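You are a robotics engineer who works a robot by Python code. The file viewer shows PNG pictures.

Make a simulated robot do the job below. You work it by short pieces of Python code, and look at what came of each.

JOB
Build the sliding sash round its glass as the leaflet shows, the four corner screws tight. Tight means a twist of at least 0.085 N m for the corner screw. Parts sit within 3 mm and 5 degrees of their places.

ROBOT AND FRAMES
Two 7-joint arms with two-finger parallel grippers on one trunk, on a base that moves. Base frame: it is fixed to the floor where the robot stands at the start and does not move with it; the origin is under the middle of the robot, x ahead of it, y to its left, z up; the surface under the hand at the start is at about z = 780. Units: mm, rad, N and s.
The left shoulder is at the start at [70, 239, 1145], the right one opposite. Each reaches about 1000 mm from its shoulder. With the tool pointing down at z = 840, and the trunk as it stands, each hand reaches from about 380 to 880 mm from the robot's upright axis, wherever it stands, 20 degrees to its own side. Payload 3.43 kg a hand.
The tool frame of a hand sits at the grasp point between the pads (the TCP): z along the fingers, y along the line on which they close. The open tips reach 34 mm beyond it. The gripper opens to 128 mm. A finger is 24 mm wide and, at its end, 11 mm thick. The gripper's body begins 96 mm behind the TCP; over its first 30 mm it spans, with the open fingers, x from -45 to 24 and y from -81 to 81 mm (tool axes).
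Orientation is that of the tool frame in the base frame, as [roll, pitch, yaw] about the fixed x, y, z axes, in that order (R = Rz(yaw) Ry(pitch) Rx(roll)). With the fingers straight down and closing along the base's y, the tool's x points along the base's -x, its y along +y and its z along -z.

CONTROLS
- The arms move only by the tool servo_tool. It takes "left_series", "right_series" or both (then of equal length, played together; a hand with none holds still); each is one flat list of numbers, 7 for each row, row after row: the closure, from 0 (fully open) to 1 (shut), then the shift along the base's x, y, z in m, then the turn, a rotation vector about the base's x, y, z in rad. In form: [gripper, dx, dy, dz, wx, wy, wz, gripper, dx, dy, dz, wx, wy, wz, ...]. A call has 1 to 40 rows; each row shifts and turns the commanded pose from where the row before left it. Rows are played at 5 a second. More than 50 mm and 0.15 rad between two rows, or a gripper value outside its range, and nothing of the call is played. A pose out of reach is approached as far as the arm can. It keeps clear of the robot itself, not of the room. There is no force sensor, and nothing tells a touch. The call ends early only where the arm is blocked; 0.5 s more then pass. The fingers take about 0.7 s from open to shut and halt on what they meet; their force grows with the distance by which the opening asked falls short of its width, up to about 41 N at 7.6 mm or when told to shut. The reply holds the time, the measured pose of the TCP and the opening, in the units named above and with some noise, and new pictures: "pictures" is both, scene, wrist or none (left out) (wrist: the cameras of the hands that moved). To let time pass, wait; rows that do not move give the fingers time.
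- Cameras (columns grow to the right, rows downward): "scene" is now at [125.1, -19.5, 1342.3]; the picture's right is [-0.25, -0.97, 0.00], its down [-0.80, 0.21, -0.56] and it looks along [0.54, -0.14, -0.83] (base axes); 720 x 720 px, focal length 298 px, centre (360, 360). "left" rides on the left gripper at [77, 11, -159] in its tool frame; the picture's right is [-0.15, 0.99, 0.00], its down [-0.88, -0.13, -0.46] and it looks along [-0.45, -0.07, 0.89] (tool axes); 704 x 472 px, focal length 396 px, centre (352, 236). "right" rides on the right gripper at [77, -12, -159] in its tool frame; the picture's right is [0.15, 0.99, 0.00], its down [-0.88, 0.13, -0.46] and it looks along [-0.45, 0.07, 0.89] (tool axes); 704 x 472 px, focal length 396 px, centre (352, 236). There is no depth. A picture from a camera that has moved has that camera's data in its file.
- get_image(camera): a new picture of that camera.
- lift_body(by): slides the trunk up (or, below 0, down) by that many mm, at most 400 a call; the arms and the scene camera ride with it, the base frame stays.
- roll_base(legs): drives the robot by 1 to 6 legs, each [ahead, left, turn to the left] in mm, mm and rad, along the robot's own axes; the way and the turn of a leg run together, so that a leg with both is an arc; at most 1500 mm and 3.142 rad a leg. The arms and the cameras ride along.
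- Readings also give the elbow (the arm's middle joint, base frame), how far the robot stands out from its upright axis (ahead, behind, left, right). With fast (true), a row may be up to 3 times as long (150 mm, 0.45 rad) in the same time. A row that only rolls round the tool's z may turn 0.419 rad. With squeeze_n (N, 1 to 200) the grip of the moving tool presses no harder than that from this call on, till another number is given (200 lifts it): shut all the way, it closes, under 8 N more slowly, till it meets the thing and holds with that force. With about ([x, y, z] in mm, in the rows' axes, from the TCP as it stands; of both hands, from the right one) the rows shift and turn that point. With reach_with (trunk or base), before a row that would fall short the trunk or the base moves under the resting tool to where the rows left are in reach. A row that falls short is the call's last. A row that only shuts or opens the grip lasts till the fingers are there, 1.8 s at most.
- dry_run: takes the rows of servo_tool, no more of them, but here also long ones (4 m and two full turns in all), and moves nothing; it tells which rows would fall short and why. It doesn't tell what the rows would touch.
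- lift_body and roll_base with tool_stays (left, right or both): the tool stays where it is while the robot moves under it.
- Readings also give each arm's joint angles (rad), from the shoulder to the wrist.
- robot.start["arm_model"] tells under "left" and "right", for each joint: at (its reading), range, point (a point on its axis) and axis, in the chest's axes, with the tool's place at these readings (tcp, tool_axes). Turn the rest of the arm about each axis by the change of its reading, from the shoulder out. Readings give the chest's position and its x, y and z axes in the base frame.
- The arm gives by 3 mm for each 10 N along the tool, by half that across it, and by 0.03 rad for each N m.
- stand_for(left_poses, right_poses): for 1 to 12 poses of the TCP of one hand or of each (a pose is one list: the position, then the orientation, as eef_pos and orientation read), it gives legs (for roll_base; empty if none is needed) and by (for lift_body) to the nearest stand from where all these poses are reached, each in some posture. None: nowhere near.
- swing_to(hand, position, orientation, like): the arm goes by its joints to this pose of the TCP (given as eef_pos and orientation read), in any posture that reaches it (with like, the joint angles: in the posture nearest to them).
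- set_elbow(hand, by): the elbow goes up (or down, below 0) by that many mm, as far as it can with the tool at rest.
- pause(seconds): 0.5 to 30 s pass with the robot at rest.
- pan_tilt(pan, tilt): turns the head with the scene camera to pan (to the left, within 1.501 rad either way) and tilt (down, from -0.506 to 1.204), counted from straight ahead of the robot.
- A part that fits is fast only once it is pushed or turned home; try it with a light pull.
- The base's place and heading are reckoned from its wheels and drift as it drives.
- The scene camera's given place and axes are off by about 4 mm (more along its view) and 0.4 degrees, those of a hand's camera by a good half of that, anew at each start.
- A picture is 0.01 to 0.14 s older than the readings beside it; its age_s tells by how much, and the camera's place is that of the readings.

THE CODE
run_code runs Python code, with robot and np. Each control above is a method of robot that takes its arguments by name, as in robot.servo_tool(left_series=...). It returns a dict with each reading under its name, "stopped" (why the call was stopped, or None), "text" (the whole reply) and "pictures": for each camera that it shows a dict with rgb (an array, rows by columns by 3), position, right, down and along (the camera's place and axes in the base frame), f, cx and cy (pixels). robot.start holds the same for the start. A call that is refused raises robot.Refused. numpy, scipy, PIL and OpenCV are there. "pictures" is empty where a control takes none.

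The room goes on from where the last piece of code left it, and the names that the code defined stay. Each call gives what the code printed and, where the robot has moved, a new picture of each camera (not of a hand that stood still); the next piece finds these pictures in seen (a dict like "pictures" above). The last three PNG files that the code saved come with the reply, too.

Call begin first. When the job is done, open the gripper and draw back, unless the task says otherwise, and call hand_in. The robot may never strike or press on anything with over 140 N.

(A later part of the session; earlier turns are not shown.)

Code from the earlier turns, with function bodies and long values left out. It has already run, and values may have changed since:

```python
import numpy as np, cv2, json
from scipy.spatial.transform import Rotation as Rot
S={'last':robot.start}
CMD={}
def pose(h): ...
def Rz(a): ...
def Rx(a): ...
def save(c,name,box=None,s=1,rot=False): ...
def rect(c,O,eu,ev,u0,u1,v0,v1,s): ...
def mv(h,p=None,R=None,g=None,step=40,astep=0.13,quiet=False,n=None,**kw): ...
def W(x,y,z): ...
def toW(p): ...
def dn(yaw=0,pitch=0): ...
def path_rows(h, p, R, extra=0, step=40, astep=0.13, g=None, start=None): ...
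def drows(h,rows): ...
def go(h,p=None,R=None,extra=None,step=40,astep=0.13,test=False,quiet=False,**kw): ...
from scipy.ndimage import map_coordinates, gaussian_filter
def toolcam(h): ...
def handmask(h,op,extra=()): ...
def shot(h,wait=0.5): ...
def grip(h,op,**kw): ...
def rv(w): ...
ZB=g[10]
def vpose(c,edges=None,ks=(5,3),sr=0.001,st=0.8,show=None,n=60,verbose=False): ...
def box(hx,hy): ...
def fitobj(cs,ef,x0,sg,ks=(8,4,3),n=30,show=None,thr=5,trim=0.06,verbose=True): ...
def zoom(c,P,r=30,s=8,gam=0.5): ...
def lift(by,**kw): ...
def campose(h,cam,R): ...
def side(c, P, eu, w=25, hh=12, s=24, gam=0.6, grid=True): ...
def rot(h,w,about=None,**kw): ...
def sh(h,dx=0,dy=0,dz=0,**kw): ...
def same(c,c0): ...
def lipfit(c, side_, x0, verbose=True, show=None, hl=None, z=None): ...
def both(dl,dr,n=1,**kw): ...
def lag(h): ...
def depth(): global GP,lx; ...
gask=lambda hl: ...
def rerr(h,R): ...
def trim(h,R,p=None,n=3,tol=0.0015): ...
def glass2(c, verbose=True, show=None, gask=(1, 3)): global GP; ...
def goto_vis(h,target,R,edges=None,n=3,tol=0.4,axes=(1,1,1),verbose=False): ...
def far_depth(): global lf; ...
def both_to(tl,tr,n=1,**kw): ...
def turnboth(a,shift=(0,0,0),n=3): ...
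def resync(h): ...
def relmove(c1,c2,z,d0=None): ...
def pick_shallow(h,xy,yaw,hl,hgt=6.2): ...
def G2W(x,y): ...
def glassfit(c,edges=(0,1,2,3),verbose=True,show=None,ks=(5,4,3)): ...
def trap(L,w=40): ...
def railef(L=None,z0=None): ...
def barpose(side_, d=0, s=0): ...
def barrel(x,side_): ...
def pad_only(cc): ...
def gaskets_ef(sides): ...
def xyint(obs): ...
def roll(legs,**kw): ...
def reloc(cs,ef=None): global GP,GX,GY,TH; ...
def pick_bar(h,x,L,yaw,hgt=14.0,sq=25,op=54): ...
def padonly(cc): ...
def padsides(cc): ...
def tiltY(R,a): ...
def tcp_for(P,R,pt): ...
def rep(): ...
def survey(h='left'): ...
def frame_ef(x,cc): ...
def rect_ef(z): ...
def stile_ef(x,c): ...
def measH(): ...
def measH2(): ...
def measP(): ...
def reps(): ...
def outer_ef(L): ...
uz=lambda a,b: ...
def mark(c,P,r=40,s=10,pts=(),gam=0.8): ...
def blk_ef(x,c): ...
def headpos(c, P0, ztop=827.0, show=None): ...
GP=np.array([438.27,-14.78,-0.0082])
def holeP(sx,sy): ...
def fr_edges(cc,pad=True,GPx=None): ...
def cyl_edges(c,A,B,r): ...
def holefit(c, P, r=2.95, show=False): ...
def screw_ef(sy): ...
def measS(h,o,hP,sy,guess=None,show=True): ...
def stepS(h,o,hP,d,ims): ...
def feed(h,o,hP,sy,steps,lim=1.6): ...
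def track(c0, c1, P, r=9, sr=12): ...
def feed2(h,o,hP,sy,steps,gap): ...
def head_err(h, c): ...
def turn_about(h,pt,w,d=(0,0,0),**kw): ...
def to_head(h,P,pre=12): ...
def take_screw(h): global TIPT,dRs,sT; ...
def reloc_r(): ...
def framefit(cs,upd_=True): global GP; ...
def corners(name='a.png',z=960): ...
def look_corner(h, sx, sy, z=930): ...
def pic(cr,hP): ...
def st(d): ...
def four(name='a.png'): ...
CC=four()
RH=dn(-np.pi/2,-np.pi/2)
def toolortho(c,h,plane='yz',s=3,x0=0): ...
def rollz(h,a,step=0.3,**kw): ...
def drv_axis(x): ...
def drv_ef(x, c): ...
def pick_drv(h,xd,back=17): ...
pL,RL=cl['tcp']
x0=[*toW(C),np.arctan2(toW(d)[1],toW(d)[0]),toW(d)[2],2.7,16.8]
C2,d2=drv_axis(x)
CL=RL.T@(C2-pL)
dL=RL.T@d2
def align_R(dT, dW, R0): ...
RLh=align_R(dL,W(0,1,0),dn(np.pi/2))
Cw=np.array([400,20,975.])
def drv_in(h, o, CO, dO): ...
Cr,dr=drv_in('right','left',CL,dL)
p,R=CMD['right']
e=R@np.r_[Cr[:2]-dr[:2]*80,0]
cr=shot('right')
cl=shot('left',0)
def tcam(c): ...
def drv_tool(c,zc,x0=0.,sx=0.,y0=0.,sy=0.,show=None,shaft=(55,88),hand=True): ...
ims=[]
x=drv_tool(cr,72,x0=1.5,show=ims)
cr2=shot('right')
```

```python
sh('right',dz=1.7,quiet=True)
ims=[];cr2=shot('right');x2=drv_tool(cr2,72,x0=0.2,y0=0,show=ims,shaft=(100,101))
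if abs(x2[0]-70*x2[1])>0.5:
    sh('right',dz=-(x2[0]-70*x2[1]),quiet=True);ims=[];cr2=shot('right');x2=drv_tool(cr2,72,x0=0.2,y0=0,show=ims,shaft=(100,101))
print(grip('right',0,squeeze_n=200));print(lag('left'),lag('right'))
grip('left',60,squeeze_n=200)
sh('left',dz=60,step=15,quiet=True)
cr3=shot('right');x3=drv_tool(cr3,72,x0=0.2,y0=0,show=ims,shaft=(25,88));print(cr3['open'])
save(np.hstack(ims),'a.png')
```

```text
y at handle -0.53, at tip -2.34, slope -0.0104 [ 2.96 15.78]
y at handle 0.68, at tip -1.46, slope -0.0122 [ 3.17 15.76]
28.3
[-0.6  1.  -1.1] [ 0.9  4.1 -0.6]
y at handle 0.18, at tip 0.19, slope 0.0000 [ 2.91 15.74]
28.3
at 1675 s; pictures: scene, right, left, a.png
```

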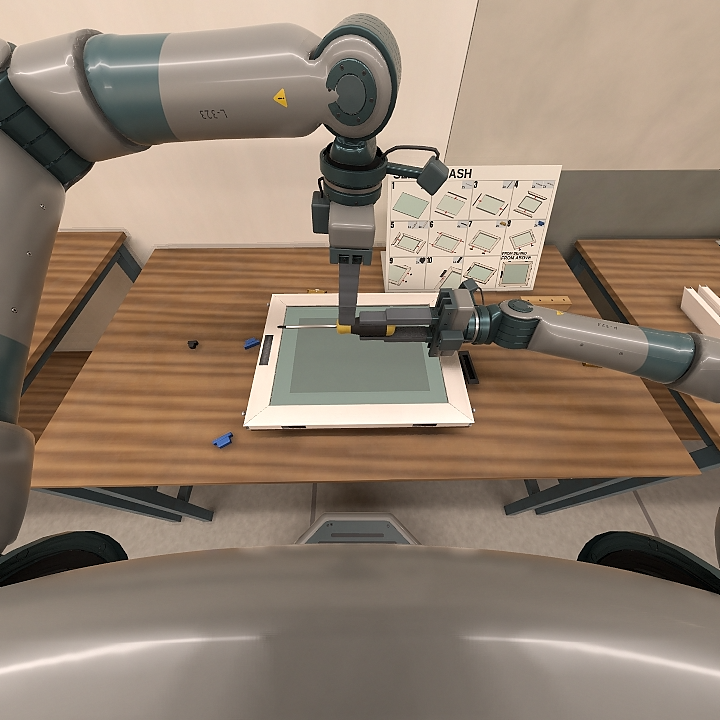

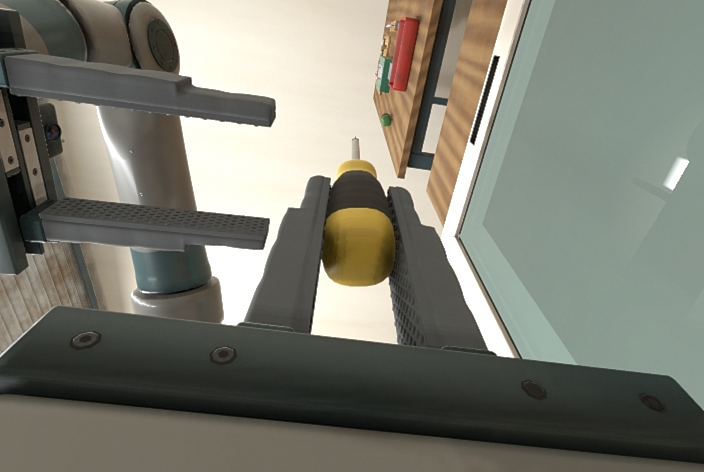

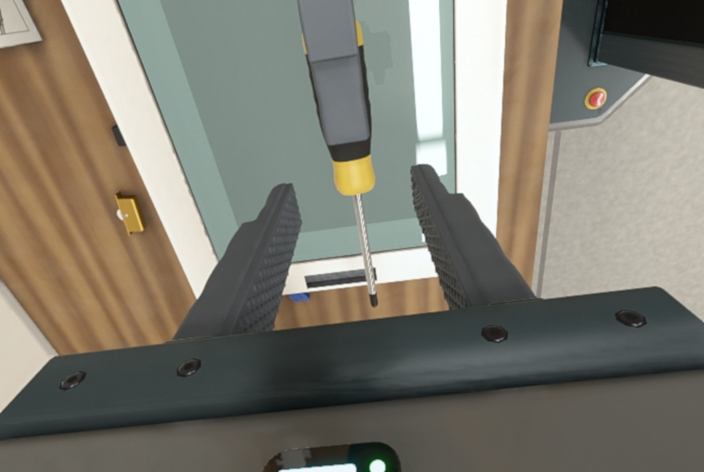

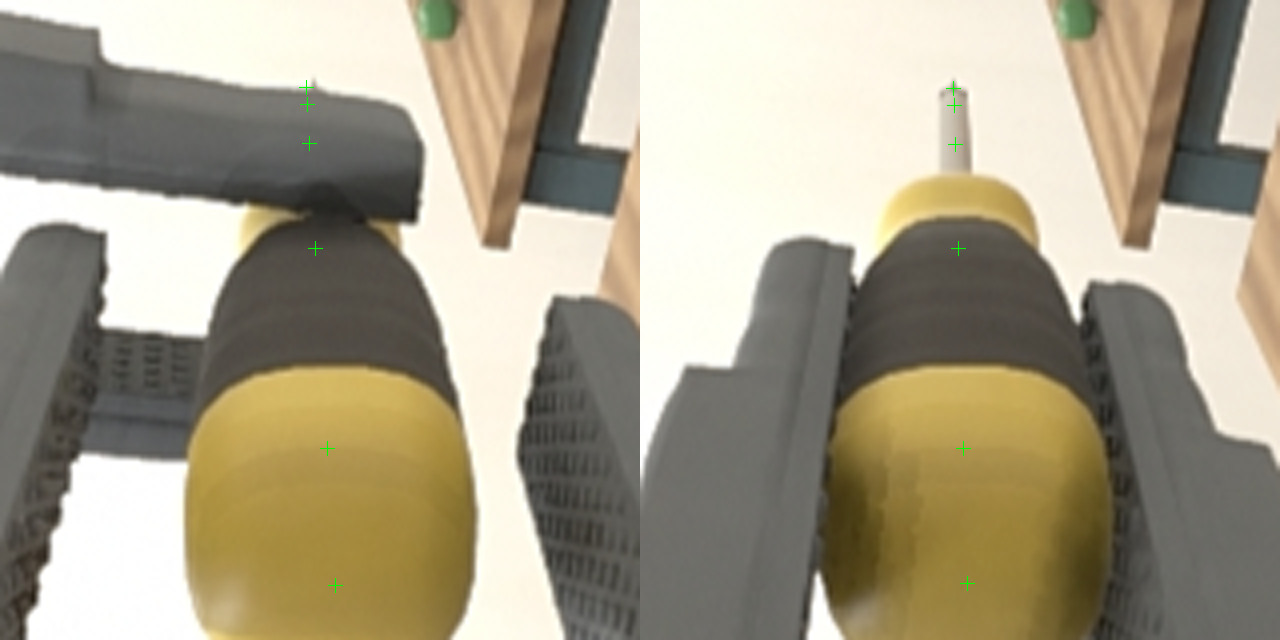

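```python
grip('left',128)
go('left',W(400,110,1010),dn(np.pi/2),extra=0,quiet=True)
cl=shot('left');p,R=pose('right')
cl['mask']=handmask('left',128)
def shaft_ef(p,R,z0=78,z1=158):
    def ef(x,cc):
        A=p+R@[x[0]+x[1]*(z0-176),x[2],z0];B=p+R@[x[0]+x[1]*(z1-176),x[2],z1]
        return cyl_edges(cc,A,B,x[3])
    return ef
x=fitobj([cl],shaft_ef(p,R),[0,0,0.2,3],[3,.03,.001,.3],ks=(5,3,2),n=50)
a=rect(cl,p,R[:,2],R[:,0],60,190,-12,12,10).copy()
for z in range(70,190,10): cv2.drawMarker(a,(int((z-60)*10),120),(0,255,0),cv2.MARKER_CROSS,10,1)
go('left',W(400,40,1050),dn(np.pi/2),extra=0,quiet=True)
cl2=shot('left')
def fing_ef(x,cc):
    E=[]
    for s in (-1,1): E.append((p+R@[x[0]+x[1]*(-8)+s*x[2],-19,-8],p+R@[x[0]+x[1]*30+s*x[2],-19,30]))
    return E
x2=fitobj([cl2],shaft_ef(p,R),[0,0,0.2,3],[3,.03,.001,.3],ks=(5,3,2),n=50)
xh=fitobj([cl2],lambda x,cc:cyl_edges(cc,p+R@[x[0],0.2,-15],p+R@[x[0],0.2,15],x[1]),[0,16.7],[3,1],ks=(3,2),n=30)
b=rect(cl2,p,R[:,2],R[:,0],-70,190,-25,25,5).copy()
for z in range(-60,190,10): cv2.drawMarker(b,(int((z+70)*5),125),(0,255,0),cv2.MARKER_CROSS,10,1)
save(np.vstack([a,b]),'a.png')
```

```text
fit [-0.4863  0.0021  0.2     1.1005] +- [0.108 0.002 0.001 0.035] res 0.05 [(0, 0, 49), (0, 1, 50)]
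fit [0.7047 0.0007 0.2    1.1523] +- [0.157 0.002 0.001 0.048] res 0.08 [(0, 0, 49), (0, 1, 50)]
fit [ 0.3794 16.7422] +- [0.952 0.949] res 0.16 [(0, 1, 20)]
at 1679 s; pictures: scene, left, a.png
```

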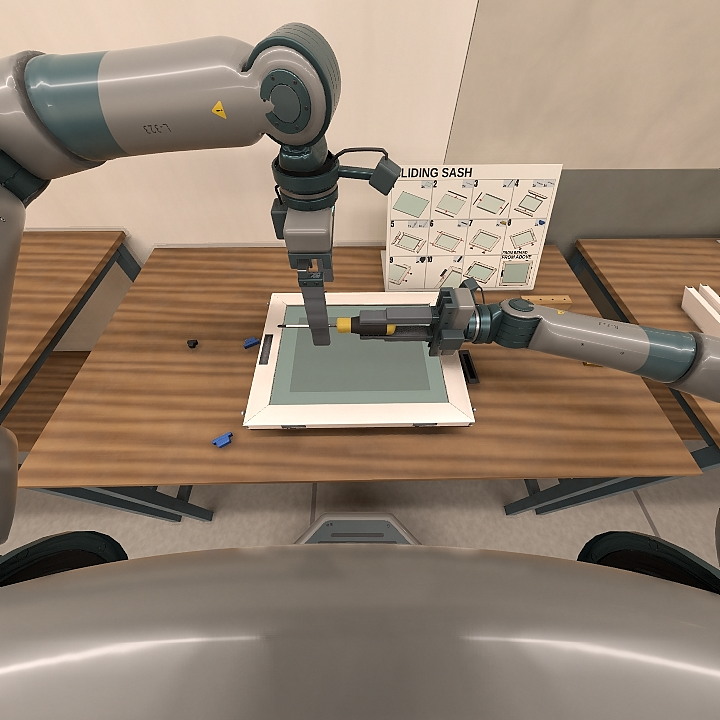

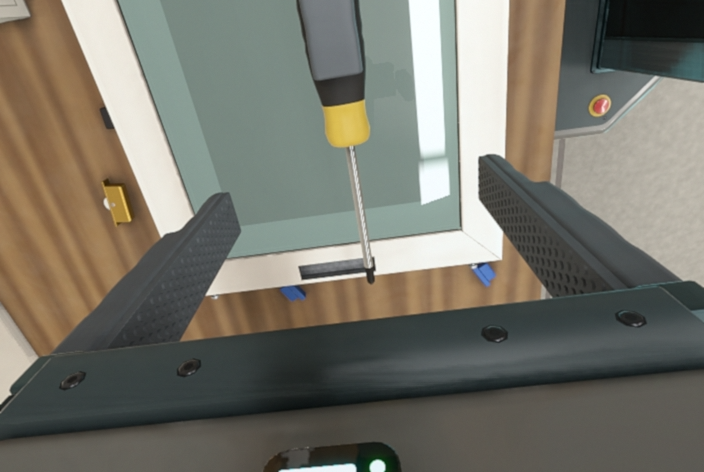

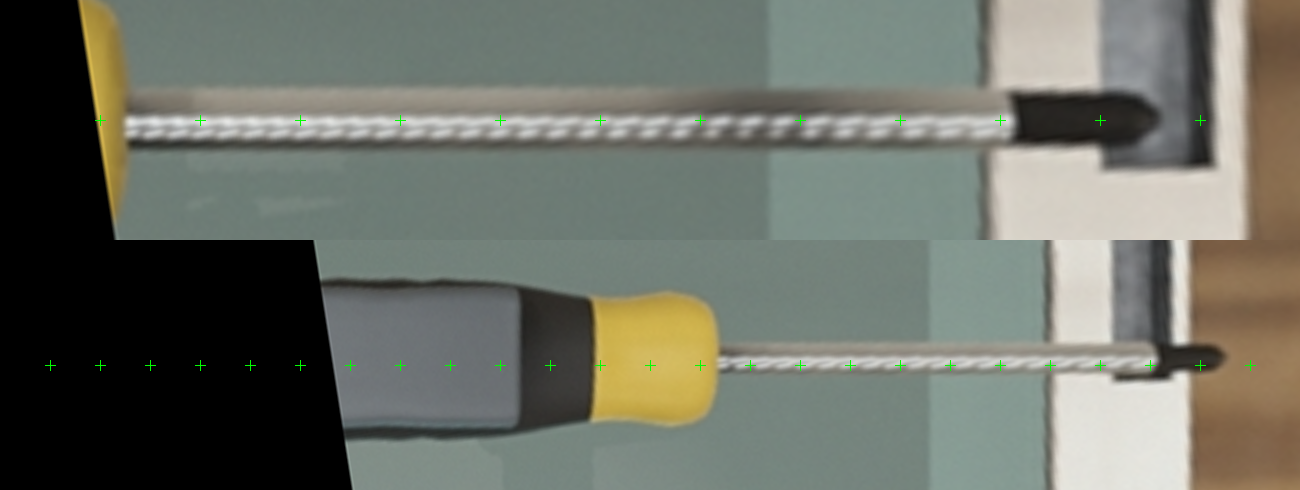

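```python
TIPD=np.array([0,0.2,176.])
go('left',W(400,150,1080),dn(np.pi/2),extra=0,quiet=True)
rollz('right',-np.pi/2)
x=fitobj(list(CC.values()),lambda x,cc:fr_edges(cc,pad=False,GPx=x),GP,[3,3,.02],ks=(6,4,3),verbose=False);print(x,GP);GP=x
hN=holeP(-1,-1)
RD=dn(-np.pi/2+GP[2],0.05-np.pi/2)
go('right',tcp_for(hN+[40,-40,110],RD,TIPD),RD,extra=0)
go('right',tcp_for(hN+[0,-35,40],RD,TIPD),RD,extra=0,step=25);print(toW(S['last']['right_elbow']))
go('right',tcp_for(hN+[0,-22,0],RD,TIPD),RD,extra=0,step=15);print(toW(S['last']['right_elbow']))
grip('left',0)
pp=G2W(-153,-166)
go('left',W(350,-100,960),dn(np.pi/2),extra=0,quiet=True)
go('left',W(*pp,ZB+18+34.7+12),dn(np.pi/2+GP[2],-0.1),extra=0)
```

```text
[438.7703 -14.7863  -0.0074] [437.4441 -14.9684  -0.0031]
right W [ 336.9 -436.1  966.1] err [ 2.1  3.3 -1.2] [-0.006  0.    -0.003] q [ 0.21  1.49 -0.64  1.63 -0.12  1.45 -1.99] t 1684.3
right W [ 293.6 -430.8  897.1] err [-1.2  3.6 -0.2] [-0.006  0.002 -0.001] q [ 0.08  1.48 -0.71  1.63 -0.12  1.43 -2.19] t 1685.7
[  14.9293 -666.0337 1112.7   ]
right W [ 295.8 -417.4  856.1] err [ 1.1  4.  -1.2] [-0.002  0.    -0.003] q [ 0.12  1.4  -0.77  1.59 -0.18  1.41 -2.21] t 1686.8
[  21.7803 -665.4824 1078.    ]
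extra 0 left hand would fall short: row 18, 19 (row 18: joint 6 at its end (1 is at the shoulder); short by 14.0 mm and 0.122 rad; no clear posture reaches the last pose from here; it does with the base 100.0 mm ahead and 0.0 to the left; it does with the tool turned by [-0.017, 0.0, 0.262] rad about the base axes; with reach_with the robot looks for a place from which the rows are in reach)
Traceback (most recent call last):
  File "code191", line 12, in <module>
    go('left',W(350,-100,960),dn(np.pi/2),extra=0,quiet=True)
    ~~^^^^^^^^^^^^^^^^^^^^^^^^^^^^^^^^^^^^^^^^^^^^^^^^^^^^^^^
  File "code15", line 34, in go
    raise RuntimeError('not in reach')
RuntimeError: not in reach
at 1688 s; pictures: scene, right, left
```

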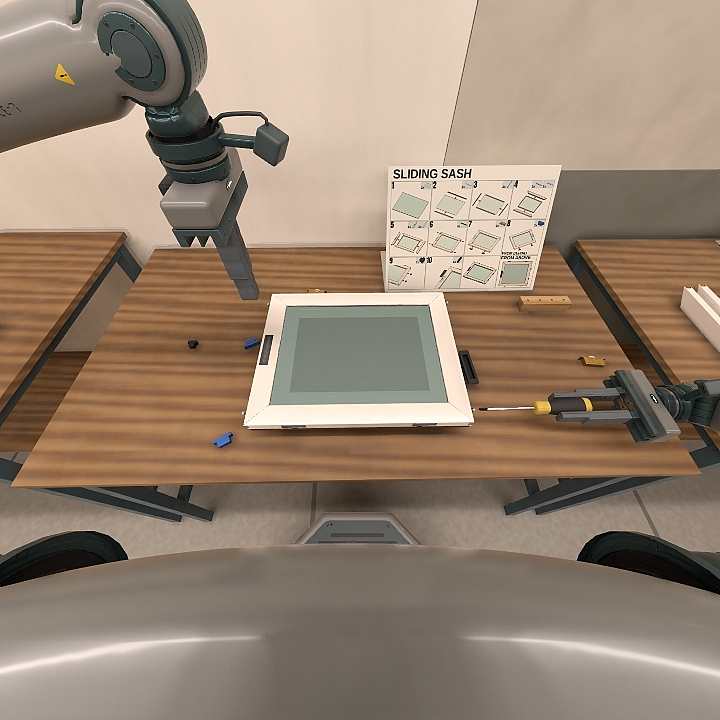

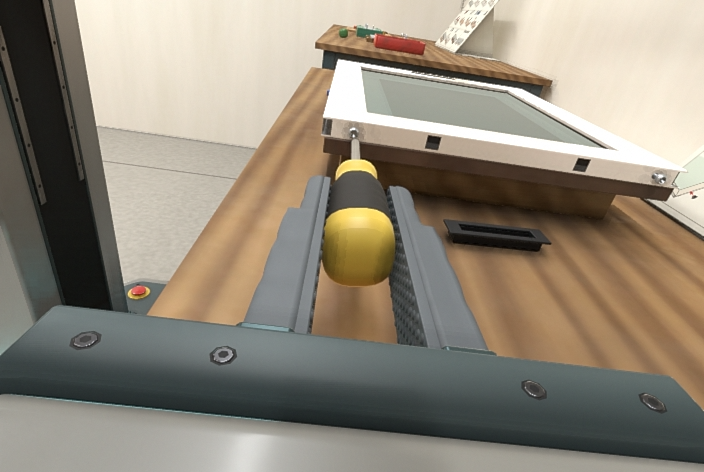

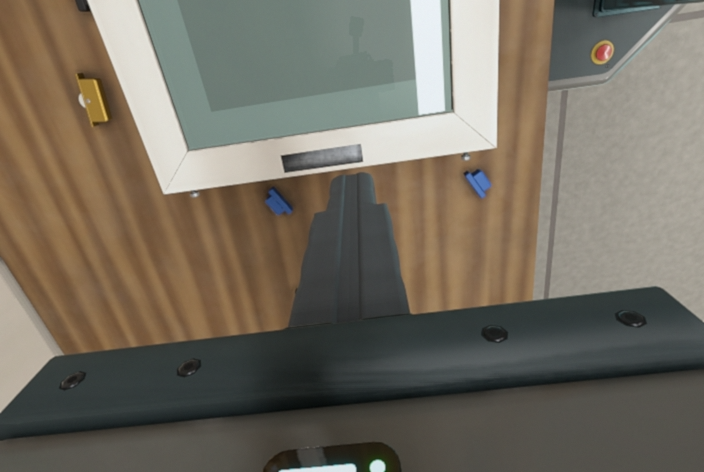

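```python
print(toW(CMD['left'][0]),toW(pose('left')[0]),S['last']['left_joint angles'],rerr('left',CMD['left'][1]),rerr('left',dn(np.pi/2)))
rows,tw=path_rows('left',W(350,-100,960),dn(np.pi/2));print(len(rows),tw)
print(drows('left',rows))
print(S['last']['chest position'],S['last']['right_joint angles'])
```

```text
[ 400.  150. 1080.] [ 401.6349  150.6631 1078.7   ] [1.765, 0.693, -1.365, 2.159, -1.267, 1.759, -0.045] [ 0.005  -0.0066 -0.0029] [ 1.0538 -1.3477  1.4062]
19 1.8045462701863542
left hand would fall short: row 18, 19 (row 18: joint 6 at its end (1 is at the shoulder); short by 14.0 mm and 0.122 rad; no clear posture reaches the last pose from here; it does with the base 100.0 mm ahead and 0.0 to the left; it does with the tool turned by [-0.017, 0.0, 0.262] rad about the base axes; with reach_with the robot looks for a place from which the rows are in reach)
[-66.4, 11.0, 1170.6] [0.117, 1.396, -0.77, 1.588, -0.175, 1.407, -2.211]
at 1688 s; pictures: scene
```

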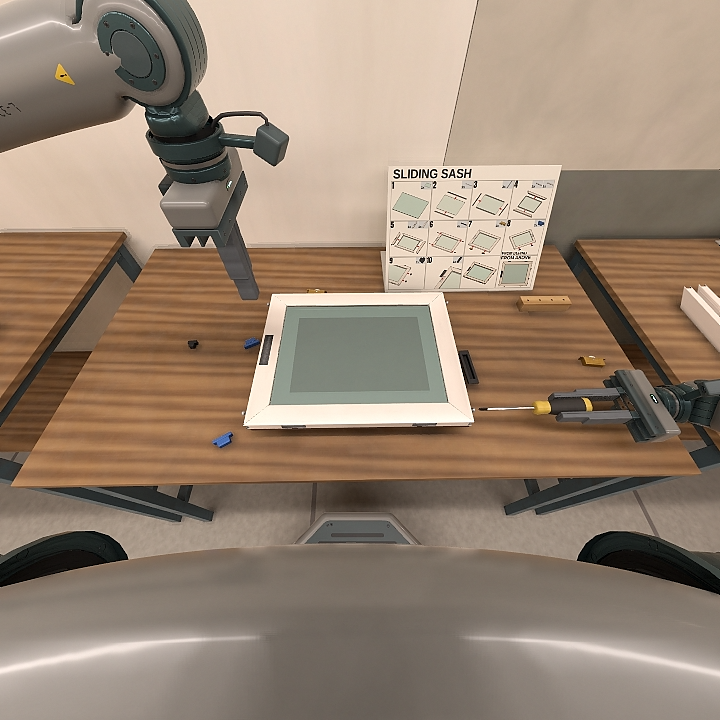

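```python
RDRV=RD.copy()
import types
used=set()
def names(co):
    s=set(co.co_names)
    for k in co.co_consts:
        if isinstance(k,types.CodeType): s|=names(k)
    return s
for n,f in list(globals().items()):
    if isinstance(f,types.FunctionType) and f.__globals__ is globals():
        used|={m for m in names(f.__code__) if m in globals() and not callable(globals()[m]) and not isinstance(globals()[m],types.ModuleType)}
print(sorted(used))
```

```text
['AM', 'CAMT', 'CMD', 'CT', 'CT0', 'FH', 'G', 'GEO', 'GP', 'GPT', 'GX', 'GY', 'HE', 'HELD', 'HT', 'HX', 'HY', 'M0', 'R', 'RD', 'RS', 'Ri', 'Rk', 'S', 'T', 'TH', 'TIPT', 'ZB', 'ZG', 'ZT', 'c', 'dRs', 'hN', 'hgH', 'iml', 'ims', 'lf', 'lx', 'ng', 'ob', 'p', 'robot', 'sT', 'views', 'x']
at 1688 s; pictures: none, as the robot has not moved
```

```python
RD=np.diag([-1.,1,-1]);print(rerr('left',dn(np.pi/2)),rerr('right',dn(-np.pi/2+GP[2],0.05-np.pi/2)))
pp=G2W(-153,-166)
go('left',W(350,-100,960),dn(np.pi/2),extra=0,quiet=True)
RW=dn(np.pi/2+GP[2],-0.1);FT=np.array([0,0,34.7])
go('left',tcp_for([*pp,ZB+18+12],RW,FT),RW,extra=0)
cl=shot('left');cr=shot('right',0)
save(np.hstack([mark(cl,W(*hN)+W(0,-10,0),r=50,s=6),mark(cr,W(*hN)+W(0,-10,0),r=30,s=10)]),'a.png')
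```

```text
[ 0.005  -0.0066 -0.0029] [-0.0038 -0.0002 -0.0036]
left W [ 283.8 -176.   901.9] err [-0.7  0.2 -2.1] [ 0.007 -0.001  0.   ] q [ 1.53 -0.1  -1.61  2.   -1.68  1.47  0.53] t 1691.1
at 1692 s; pictures: scene, left, a.png
```

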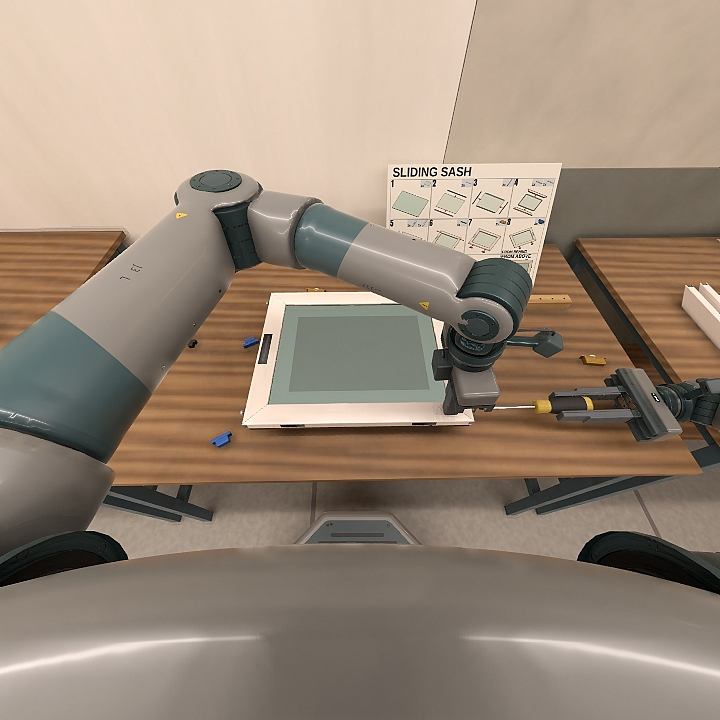

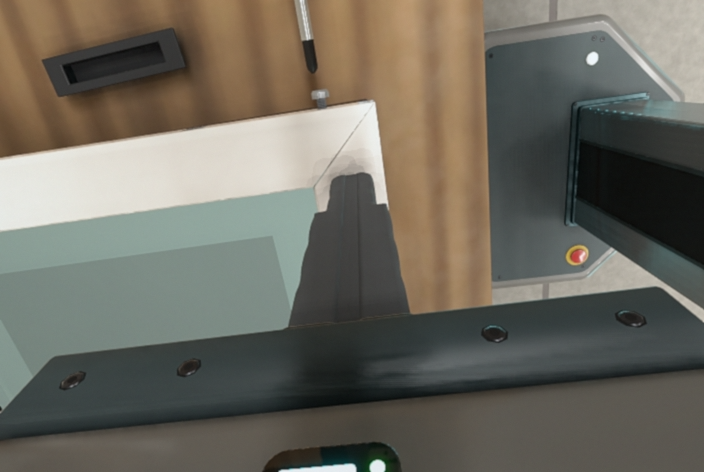

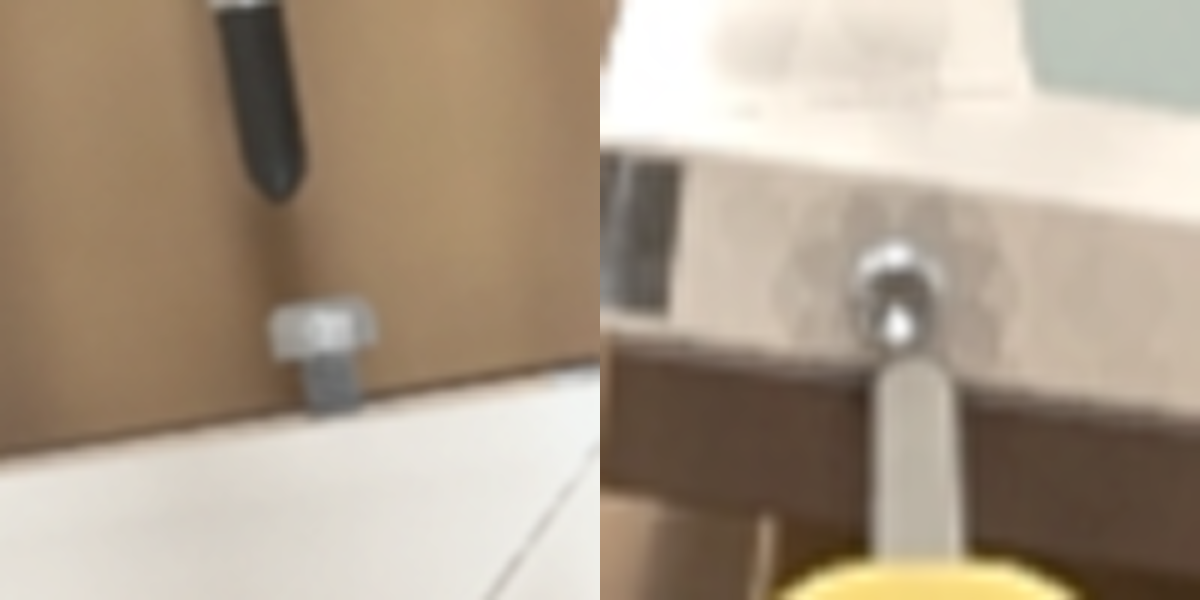

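```python
sh('left',dz=-8,step=4,quiet=True);sh('left',dz=-4.5,step=2,quiet=True);print(lag('left'))
def strip(c,hP,sy,s=10,w=10,y0=-4,y1=32):
    # plan view at screw height: rows = distance out from the face, columns = X
    ex=W(np.cos(GP[2]),np.sin(GP[2]),0);ey=sy*W(-np.sin(GP[2]),np.cos(GP[2]),0)
    return rect(c,W(*hP),ex,ey,-w,w,y0,y1,s)[::-1].copy()
cl=vpose(shot('left'),fr_edges,verbose=2);cr=vpose(shot('right',0),fr_edges,verbose=2)
def grid_strip(im,s=10,w=10,y0=-4):
    im=im.copy()
    for y in range(0,32,2):
        for x_ in range(-8,9,2): cv2.circle(im,(int((x_+w)*s),int((y-y0)*s)),1,(255,0,0) if (x_ and y) else (0,0,255),-1)
        cv2.putText(im,str(y),(0,int((y-y0)*s)+4),0,0.4,(255,0,0),1)
    return im
T=cr['tcp'][0]+cr['tcp'][1]@TIPD;print('tip',toW(T)-hN)
a=grid_strip(strip(cl,hN,-1,s=20),s=20)
b=mark(cr,W(*hN)+W(0,-9,0),r=18,s=20,pts=[(T,(0,255,0)),(W(*hN)+W(0,-9,0),(255,0,0))])
save(np.hstack([a,b]),'a.png')
```

```text
[-0.4 -0.   0.2]
vis tcp [ 284.4  -175.48  893.43] cmd [ 284.6 -176.2  891.5] d [0.21 0.75 1.73] [-1.6  0.2  0.6] [(0, 38, -0.38), (3, 4, 0.08), (4, 35, 1.56), (8, 41, 0.09), (13, 3, 0.13)]
vis tcp [ 294.1  -417.8   857.32] cmd [ 294.7 -421.4  857.3] d [-1.34 -0.66  1.52] [-2.9  0.2 -3.9] [(0, 58, -0.25), (1, 42, 0.23), (2, 54, 0.09), (3, 46, 0.08), (4, 57, 0.87), (8, 59, -0.02), (11, 48, -0.09), (13, 58, -0.16)]
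tip [  0.7118 -18.475   -1.1167]
at 1694 s; pictures: scene, left, a.png
```

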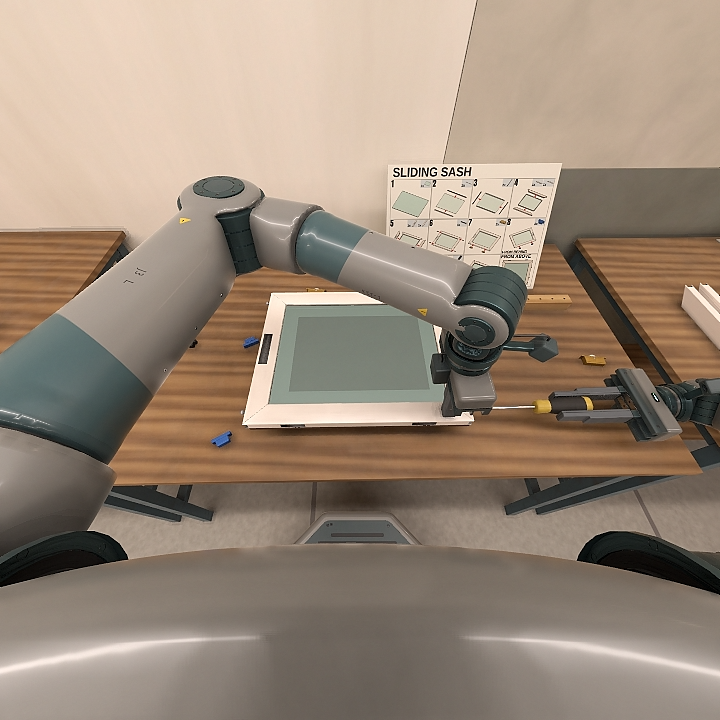

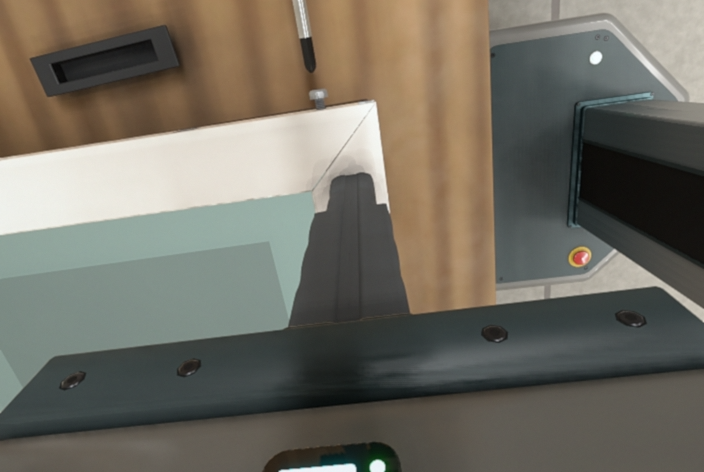

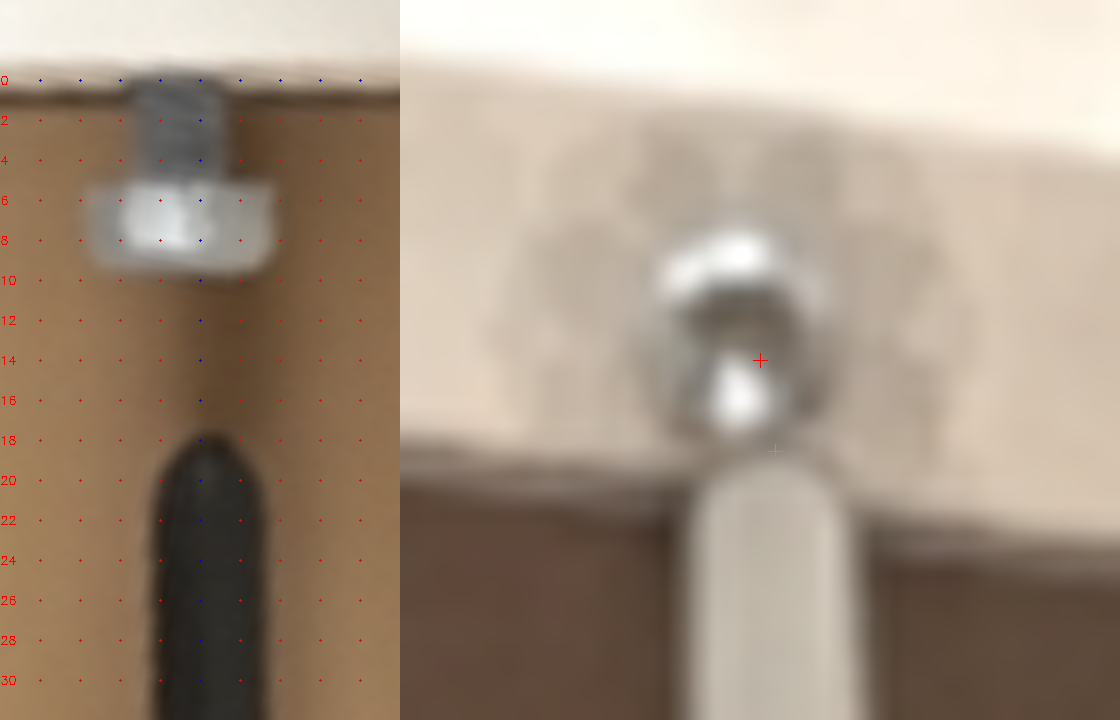

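```python
sh('left',dz=-2,quiet=True)
def fe_top(cc): return [e if i not in (4,5,6,7) else None for i,e in enumerate(fr_edges(cc))]
def watch(c,hP,sy,xh=None):
    s=10;im=strip(c,hP,sy,s=s,w=10,y0=-4,y1=40).astype(float);Y=np.arange(im.shape[0])/s-4+0.1;X=np.arange(im.shape[1])/s-10
    sat=(im[...,0]-im[...,2])/(im[...,0]+im[...,2]+1);br=im.mean(2)
    bg=np.median(sat[(Y>12)&(Y<36)][:,(abs(X)>7)]);m=np.clip((bg*0.8-sat)/(bg*0.4),0,1)
    # bit: dark and grey
    dk=np.clip((85-br)/25,0,1)*m;rows=dk.sum(1)/s
    ok=(rows>3.8)&(Y>2)
    out={}
    if ok.sum()>30:
        idx=np.where(ok)[0];j1=idx.max();xb=(dk[j1-70:j1-10]*X).sum()/dk[j1-70:j1-10].sum()
        pr=br[:,abs(X-xb)<1.5].mean(1);g=np.gradient(gaussian_filter(pr,3));lo,hi=j1-15,min(j1+15,len(g));j=lo+g[lo:hi].argmax()
        w=np.maximum(g[j-6:j+7]-0.5*g[j],0);out['xb']=xb;out['tip']=(w@Y[j-6:j+7])/w.sum()-BITL
    wid=m.sum(1)/s;hd=np.where((wid>7.2)&(Y>1.2)&(Y<13))[0]
    if len(hd)>10:
        out['face']=Y[hd.max()];out['xh']=(m[hd[-25:]]*X).sum()/m[hd[-25:]].sum();out['under']=Y[hd.min()]
    return {k:round(float(v),2) for k,v in out.items()}
BITL=14.4
def meas(h,o,hP,sy,show=None,wait=0.4):
    co_=vpose(shot(o,wait),fe_top);ch=vpose(shot(h,0),fr_edges,sr=0.002,st=1.5)
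    w=watch(co_,hP,sy);T=ch['tcp'][0]+ch['tcp'][1]@TIPD;t=toW(T)-hP
    w['hx']=round(t[0]+GP[2]*t[1],2);w['hy']=round(sy*t[1],2);w['hz']=round(t[2],2)
    if show is not None:
        P=W(*hP)+W(w.get('xh',0),sy*w.get('face',9),0)
        show.append(np.vstack([grid_strip(strip(co_,hP,sy,s=12,w=12.5,y1=30),s=12,w=12.5),mark(ch,P,r=15,s=10,pts=[(T,(0,255,0)),(P,(255,0,0))])]))
    return w,ch,co_
ims=[];print(meas('right','left',hN,-1,ims)[0])
sh('right',dx=-1.4,dy=3,dz=1.3,quiet=True);print(meas('right','left',hN,-1,ims)[0])
sh('right',dy=3,quiet=True);print(meas('right','left',hN,-1,ims)[0])
save(np.hstack(ims),'a.png')
```

```text
Traceback (most recent call last):
  File "code196", line 28, in <module>
    ims=[];print(meas('right','left',hN,-1,ims)[0])
                 ~~~~^^^^^^^^^^^^^^^^^^^^^^^^^^
  File "code196", line 21, in meas
    co_=vpose(shot(o,wait),fe_top);ch=vpose(shot(h,0),fr_edges,sr=0.002,st=1.5)
              ~~~~^^^^^^^^
  File "code32", line 45, in shot
    if wait: upd(robot.pause(seconds=wait))
                 ~~~~~~~~~~~^^^^^^^^^^^^^^
Refused: 0.4 is not a number from 0.5 to 30
at 1694 s; pictures: scene
```

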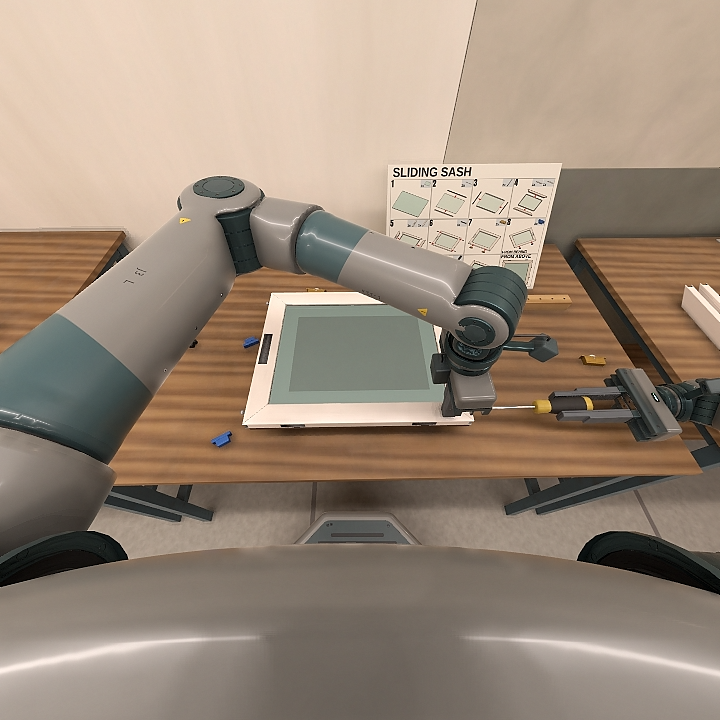

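```python
meas.__defaults__=(None,0.5)
ims=[];print(meas('right','left',hN,-1,ims)[0])
sh('right',dx=-1.4,dy=3,dz=1.3,quiet=True);print(meas('right','left',hN,-1,ims)[0])
sh('right',dy=3,quiet=True);print(meas('right','left',hN,-1,ims)[0])
save(np.hstack(ims),'a.png')
```

```text
{'xb': 0.68, 'tip': 19.56, 'face': 9.6, 'xh': -0.96, 'under': 5.3, 'hx': np.float64(0.38), 'hy': np.float64(16.96), 'hz': np.float64(-1.21)}
{'xb': -0.49, 'tip': 17.23, 'face': 9.6, 'xh': -0.95, 'under': 5.3, 'hx': np.float64(-0.84), 'hy': np.float64(16.07), 'hz': np.float64(1.05)}
{'xb': -0.67, 'tip': 13.86, 'face': 9.7, 'xh': -0.94, 'under': 5.3, 'hx': np.float64(-1.01), 'hy': np.float64(12.7), 'hz': np.float64(0.79)}
at 1697 s; pictures: scene, right, a.png
```

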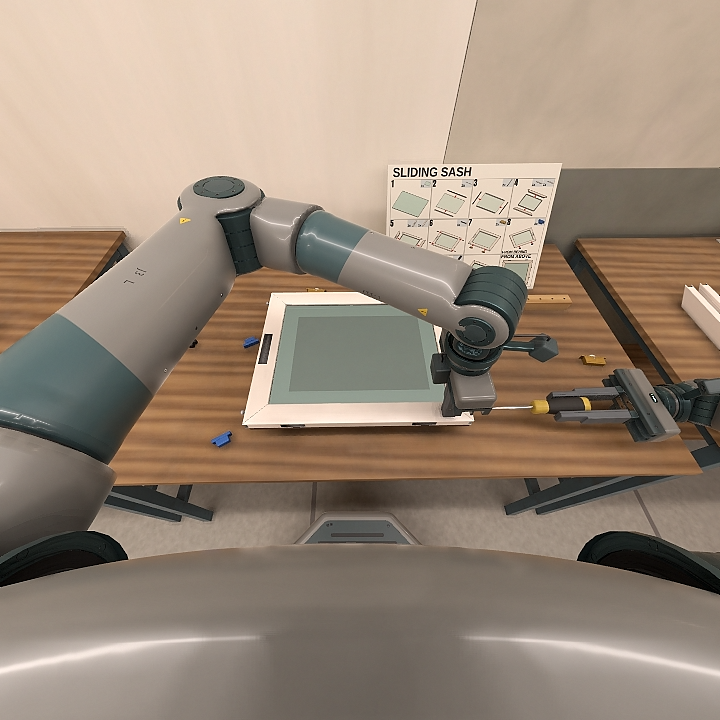

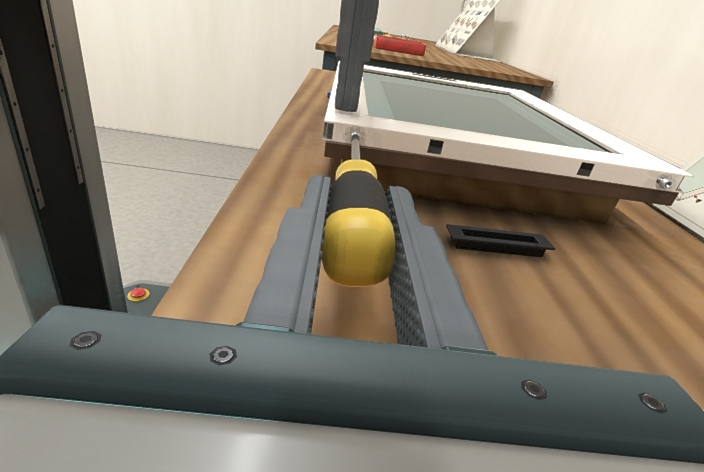

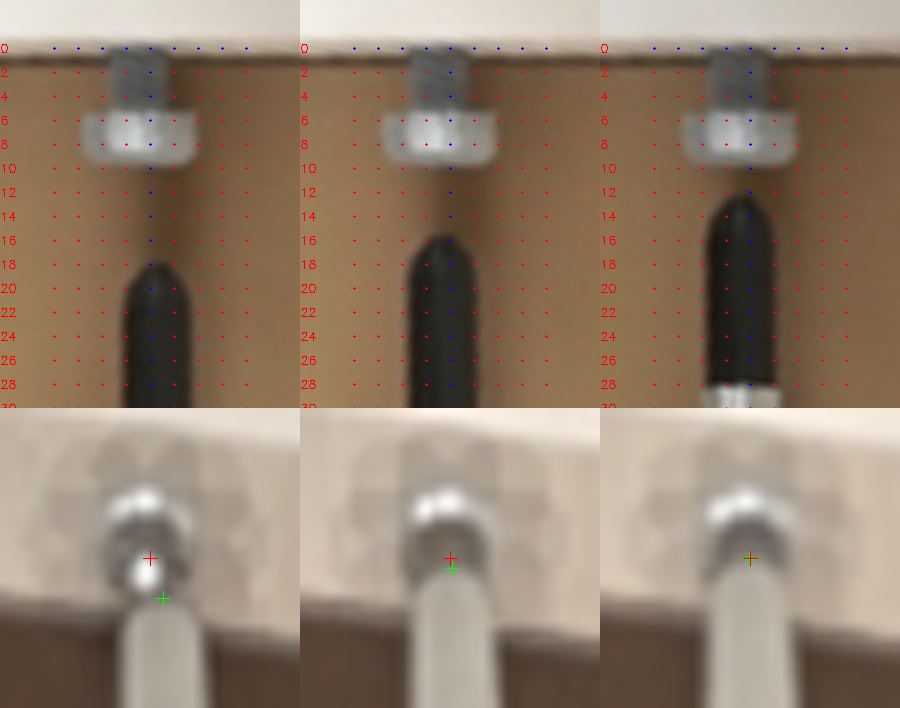

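```python
BITL=16.05
def fmt(w): return ' '.join('%s %.2f'%(k,v) for k,v in w.items())
ims=[]
for i in range(5):
    sh('right',dx=-0.2 if i==0 else 0,dy=1.5,dz=-0.2 if i==0 else 0,quiet=True);w=meas('right','left',hN,-1,ims)[0];print(fmt(w),lag('right'),lag('left'),toW(CMD['right'][0]).round(1))
save(np.hstack(ims),'a.png')
```

```text
xb -0.86 tip 11.08 face 9.60 xh -0.94 under 5.30 hx -1.18 hy 11.44 hz 0.57 [ 0.2  3.6 -0.3] [-0.4 -0.   2.1] [ 293.1 -413.9  858.4]
xb -1.09 tip 8.78 face 9.70 xh -0.95 under 5.30 hx -1.39 hy 8.94 hz 0.17 [-1.   4.9  0.1] [-0.4 -0.   2.1] [ 293.1 -412.4  858.4]
xb -1.08 tip 7.71 face 9.70 xh -0.95 under 5.30 hx -1.37 hy 7.62 hz 0.05 [-0.2  4.  -1. ] [-0.4 -0.   2.1] [ 293.1 -410.9  858.4]
xb -0.87 tip 7.36 face 9.60 xh -0.96 under 5.30 hx -1.01 hy 7.49 hz 0.10 [-0.3  2.7 -1.1] [-0.4 -0.   2.1] [ 293.1 -409.4  858.4]
xb -0.93 tip 6.85 face 9.20 xh -1.03 under 4.90 hx -1.01 hy 7.57 hz 0.21 [-1.   0.9  0. ] [-0.3  0.2  2.1] [ 293.1 -407.9  858.4]
at 1701 s; pictures: scene, right, a.png
```

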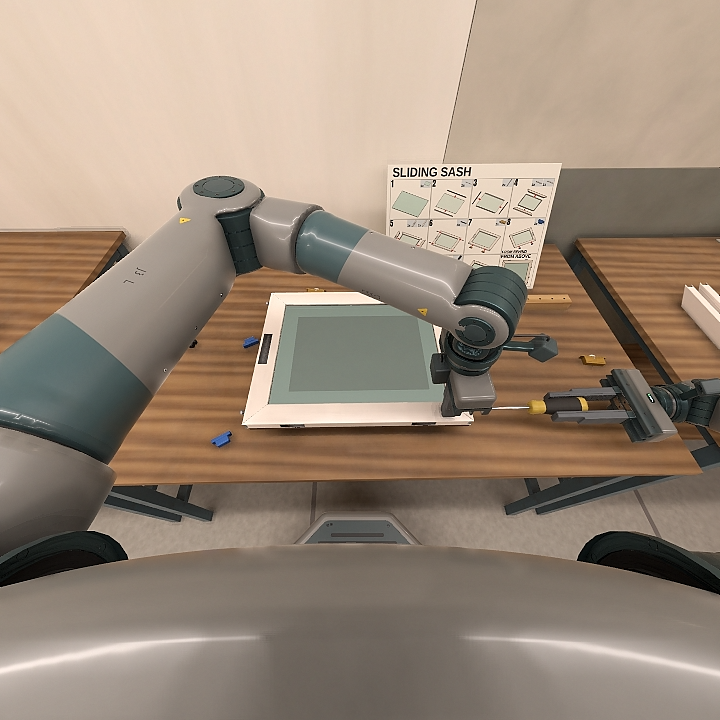

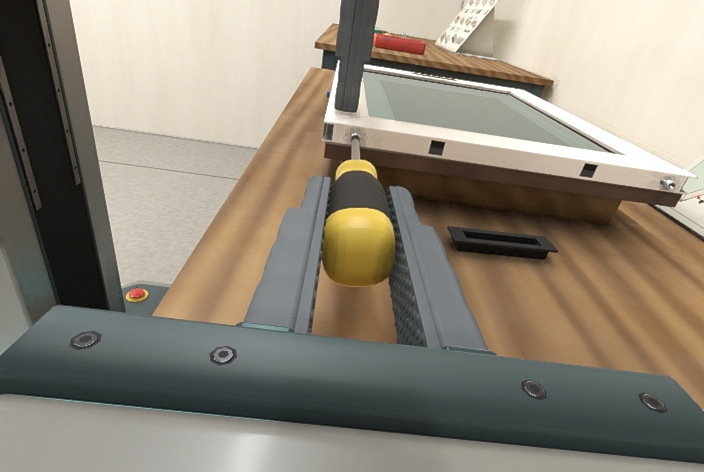

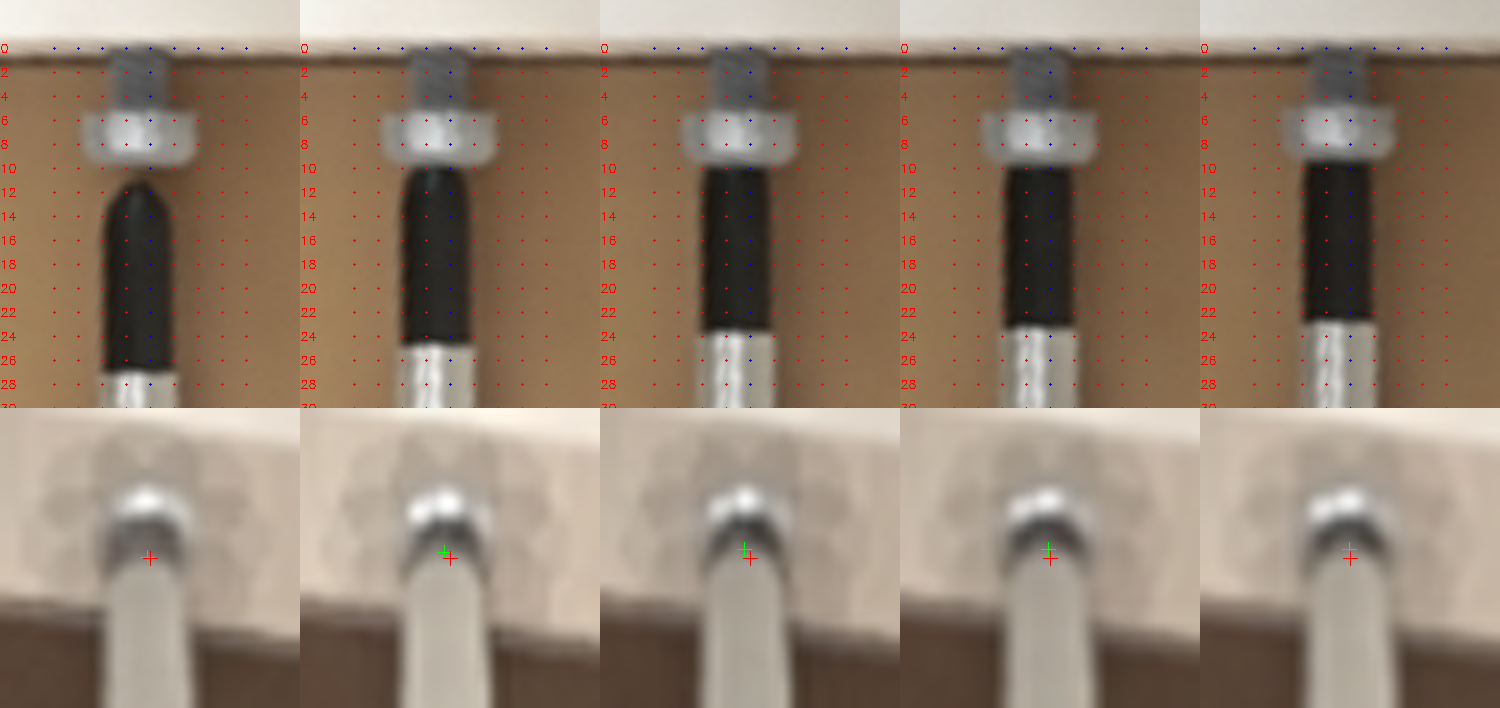

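```python
ims=[]
def rollD(h,a,adv=0,step=0.2,n=None):
    p,R=CMD[h];R2=R@Rz(a);return mv(h,p+R@TIPD-R2@TIPD+R[:,2]*adv,R2,astep=step,quiet=True,n=n)
def twist(h):
    return Rot.from_matrix(CMD[h][1].T@pose(h)[1]).as_rotvec().round(4)
w=meas('right','left',hN,-1,ims)[0]
for i in range(4):
    rollD('right',np.pi/6);w=meas('right','left',hN,-1,ims)[0];print(fmt(w),lag('right'),twist('right'),S['last']['right_joint angles'],toW(S['last']['right_elbow']).round())
save(np.hstack(ims),'a.png')
```

```text
xb -1.25 tip 6.43 face 8.70 xh -0.99 under 4.50 hx -1.07 hy 8.48 hz 0.39 [-0.9  1.6 -1.7] [-0.0019 -0.0028 -0.0043] [0.159, 1.414, -0.826, 1.635, -0.161, 1.367, -1.695] [  24. -664. 1082.]
xb -0.70 tip 6.42 face 8.70 xh -1.18 under 4.40 hx -1.37 hy 8.41 hz -0.08 [-0.6  0.4  0.7] [-0.0065 -0.0017  0.0008] [0.201, 1.424, -0.88, 1.641, -0.148, 1.36, -1.182] [  27. -664. 1086.]
xb -0.78 tip 5.42 face 8.70 xh -1.08 under 4.40 hx -1.37 hy 8.41 hz -0.17 [0.6 2.3 0. ] [-0.0022  0.0002  0.001 ] [0.243, 1.424, -0.93, 1.639, -0.14, 1.361, -0.668] [  27. -664. 1086.]
xb -1.11 tip 5.32 face 8.60 xh -1.12 under 4.30 hx 8.28 hy 6.31 hz -0.68 [0.6 2.4 0.5] [-0.0043  0.002   0.0012] [0.283, 1.429, -0.977, 1.641, -0.131, 1.358, -0.152] [  29. -662. 1091.]
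at 1708 s; pictures: scene, right, a.png
```

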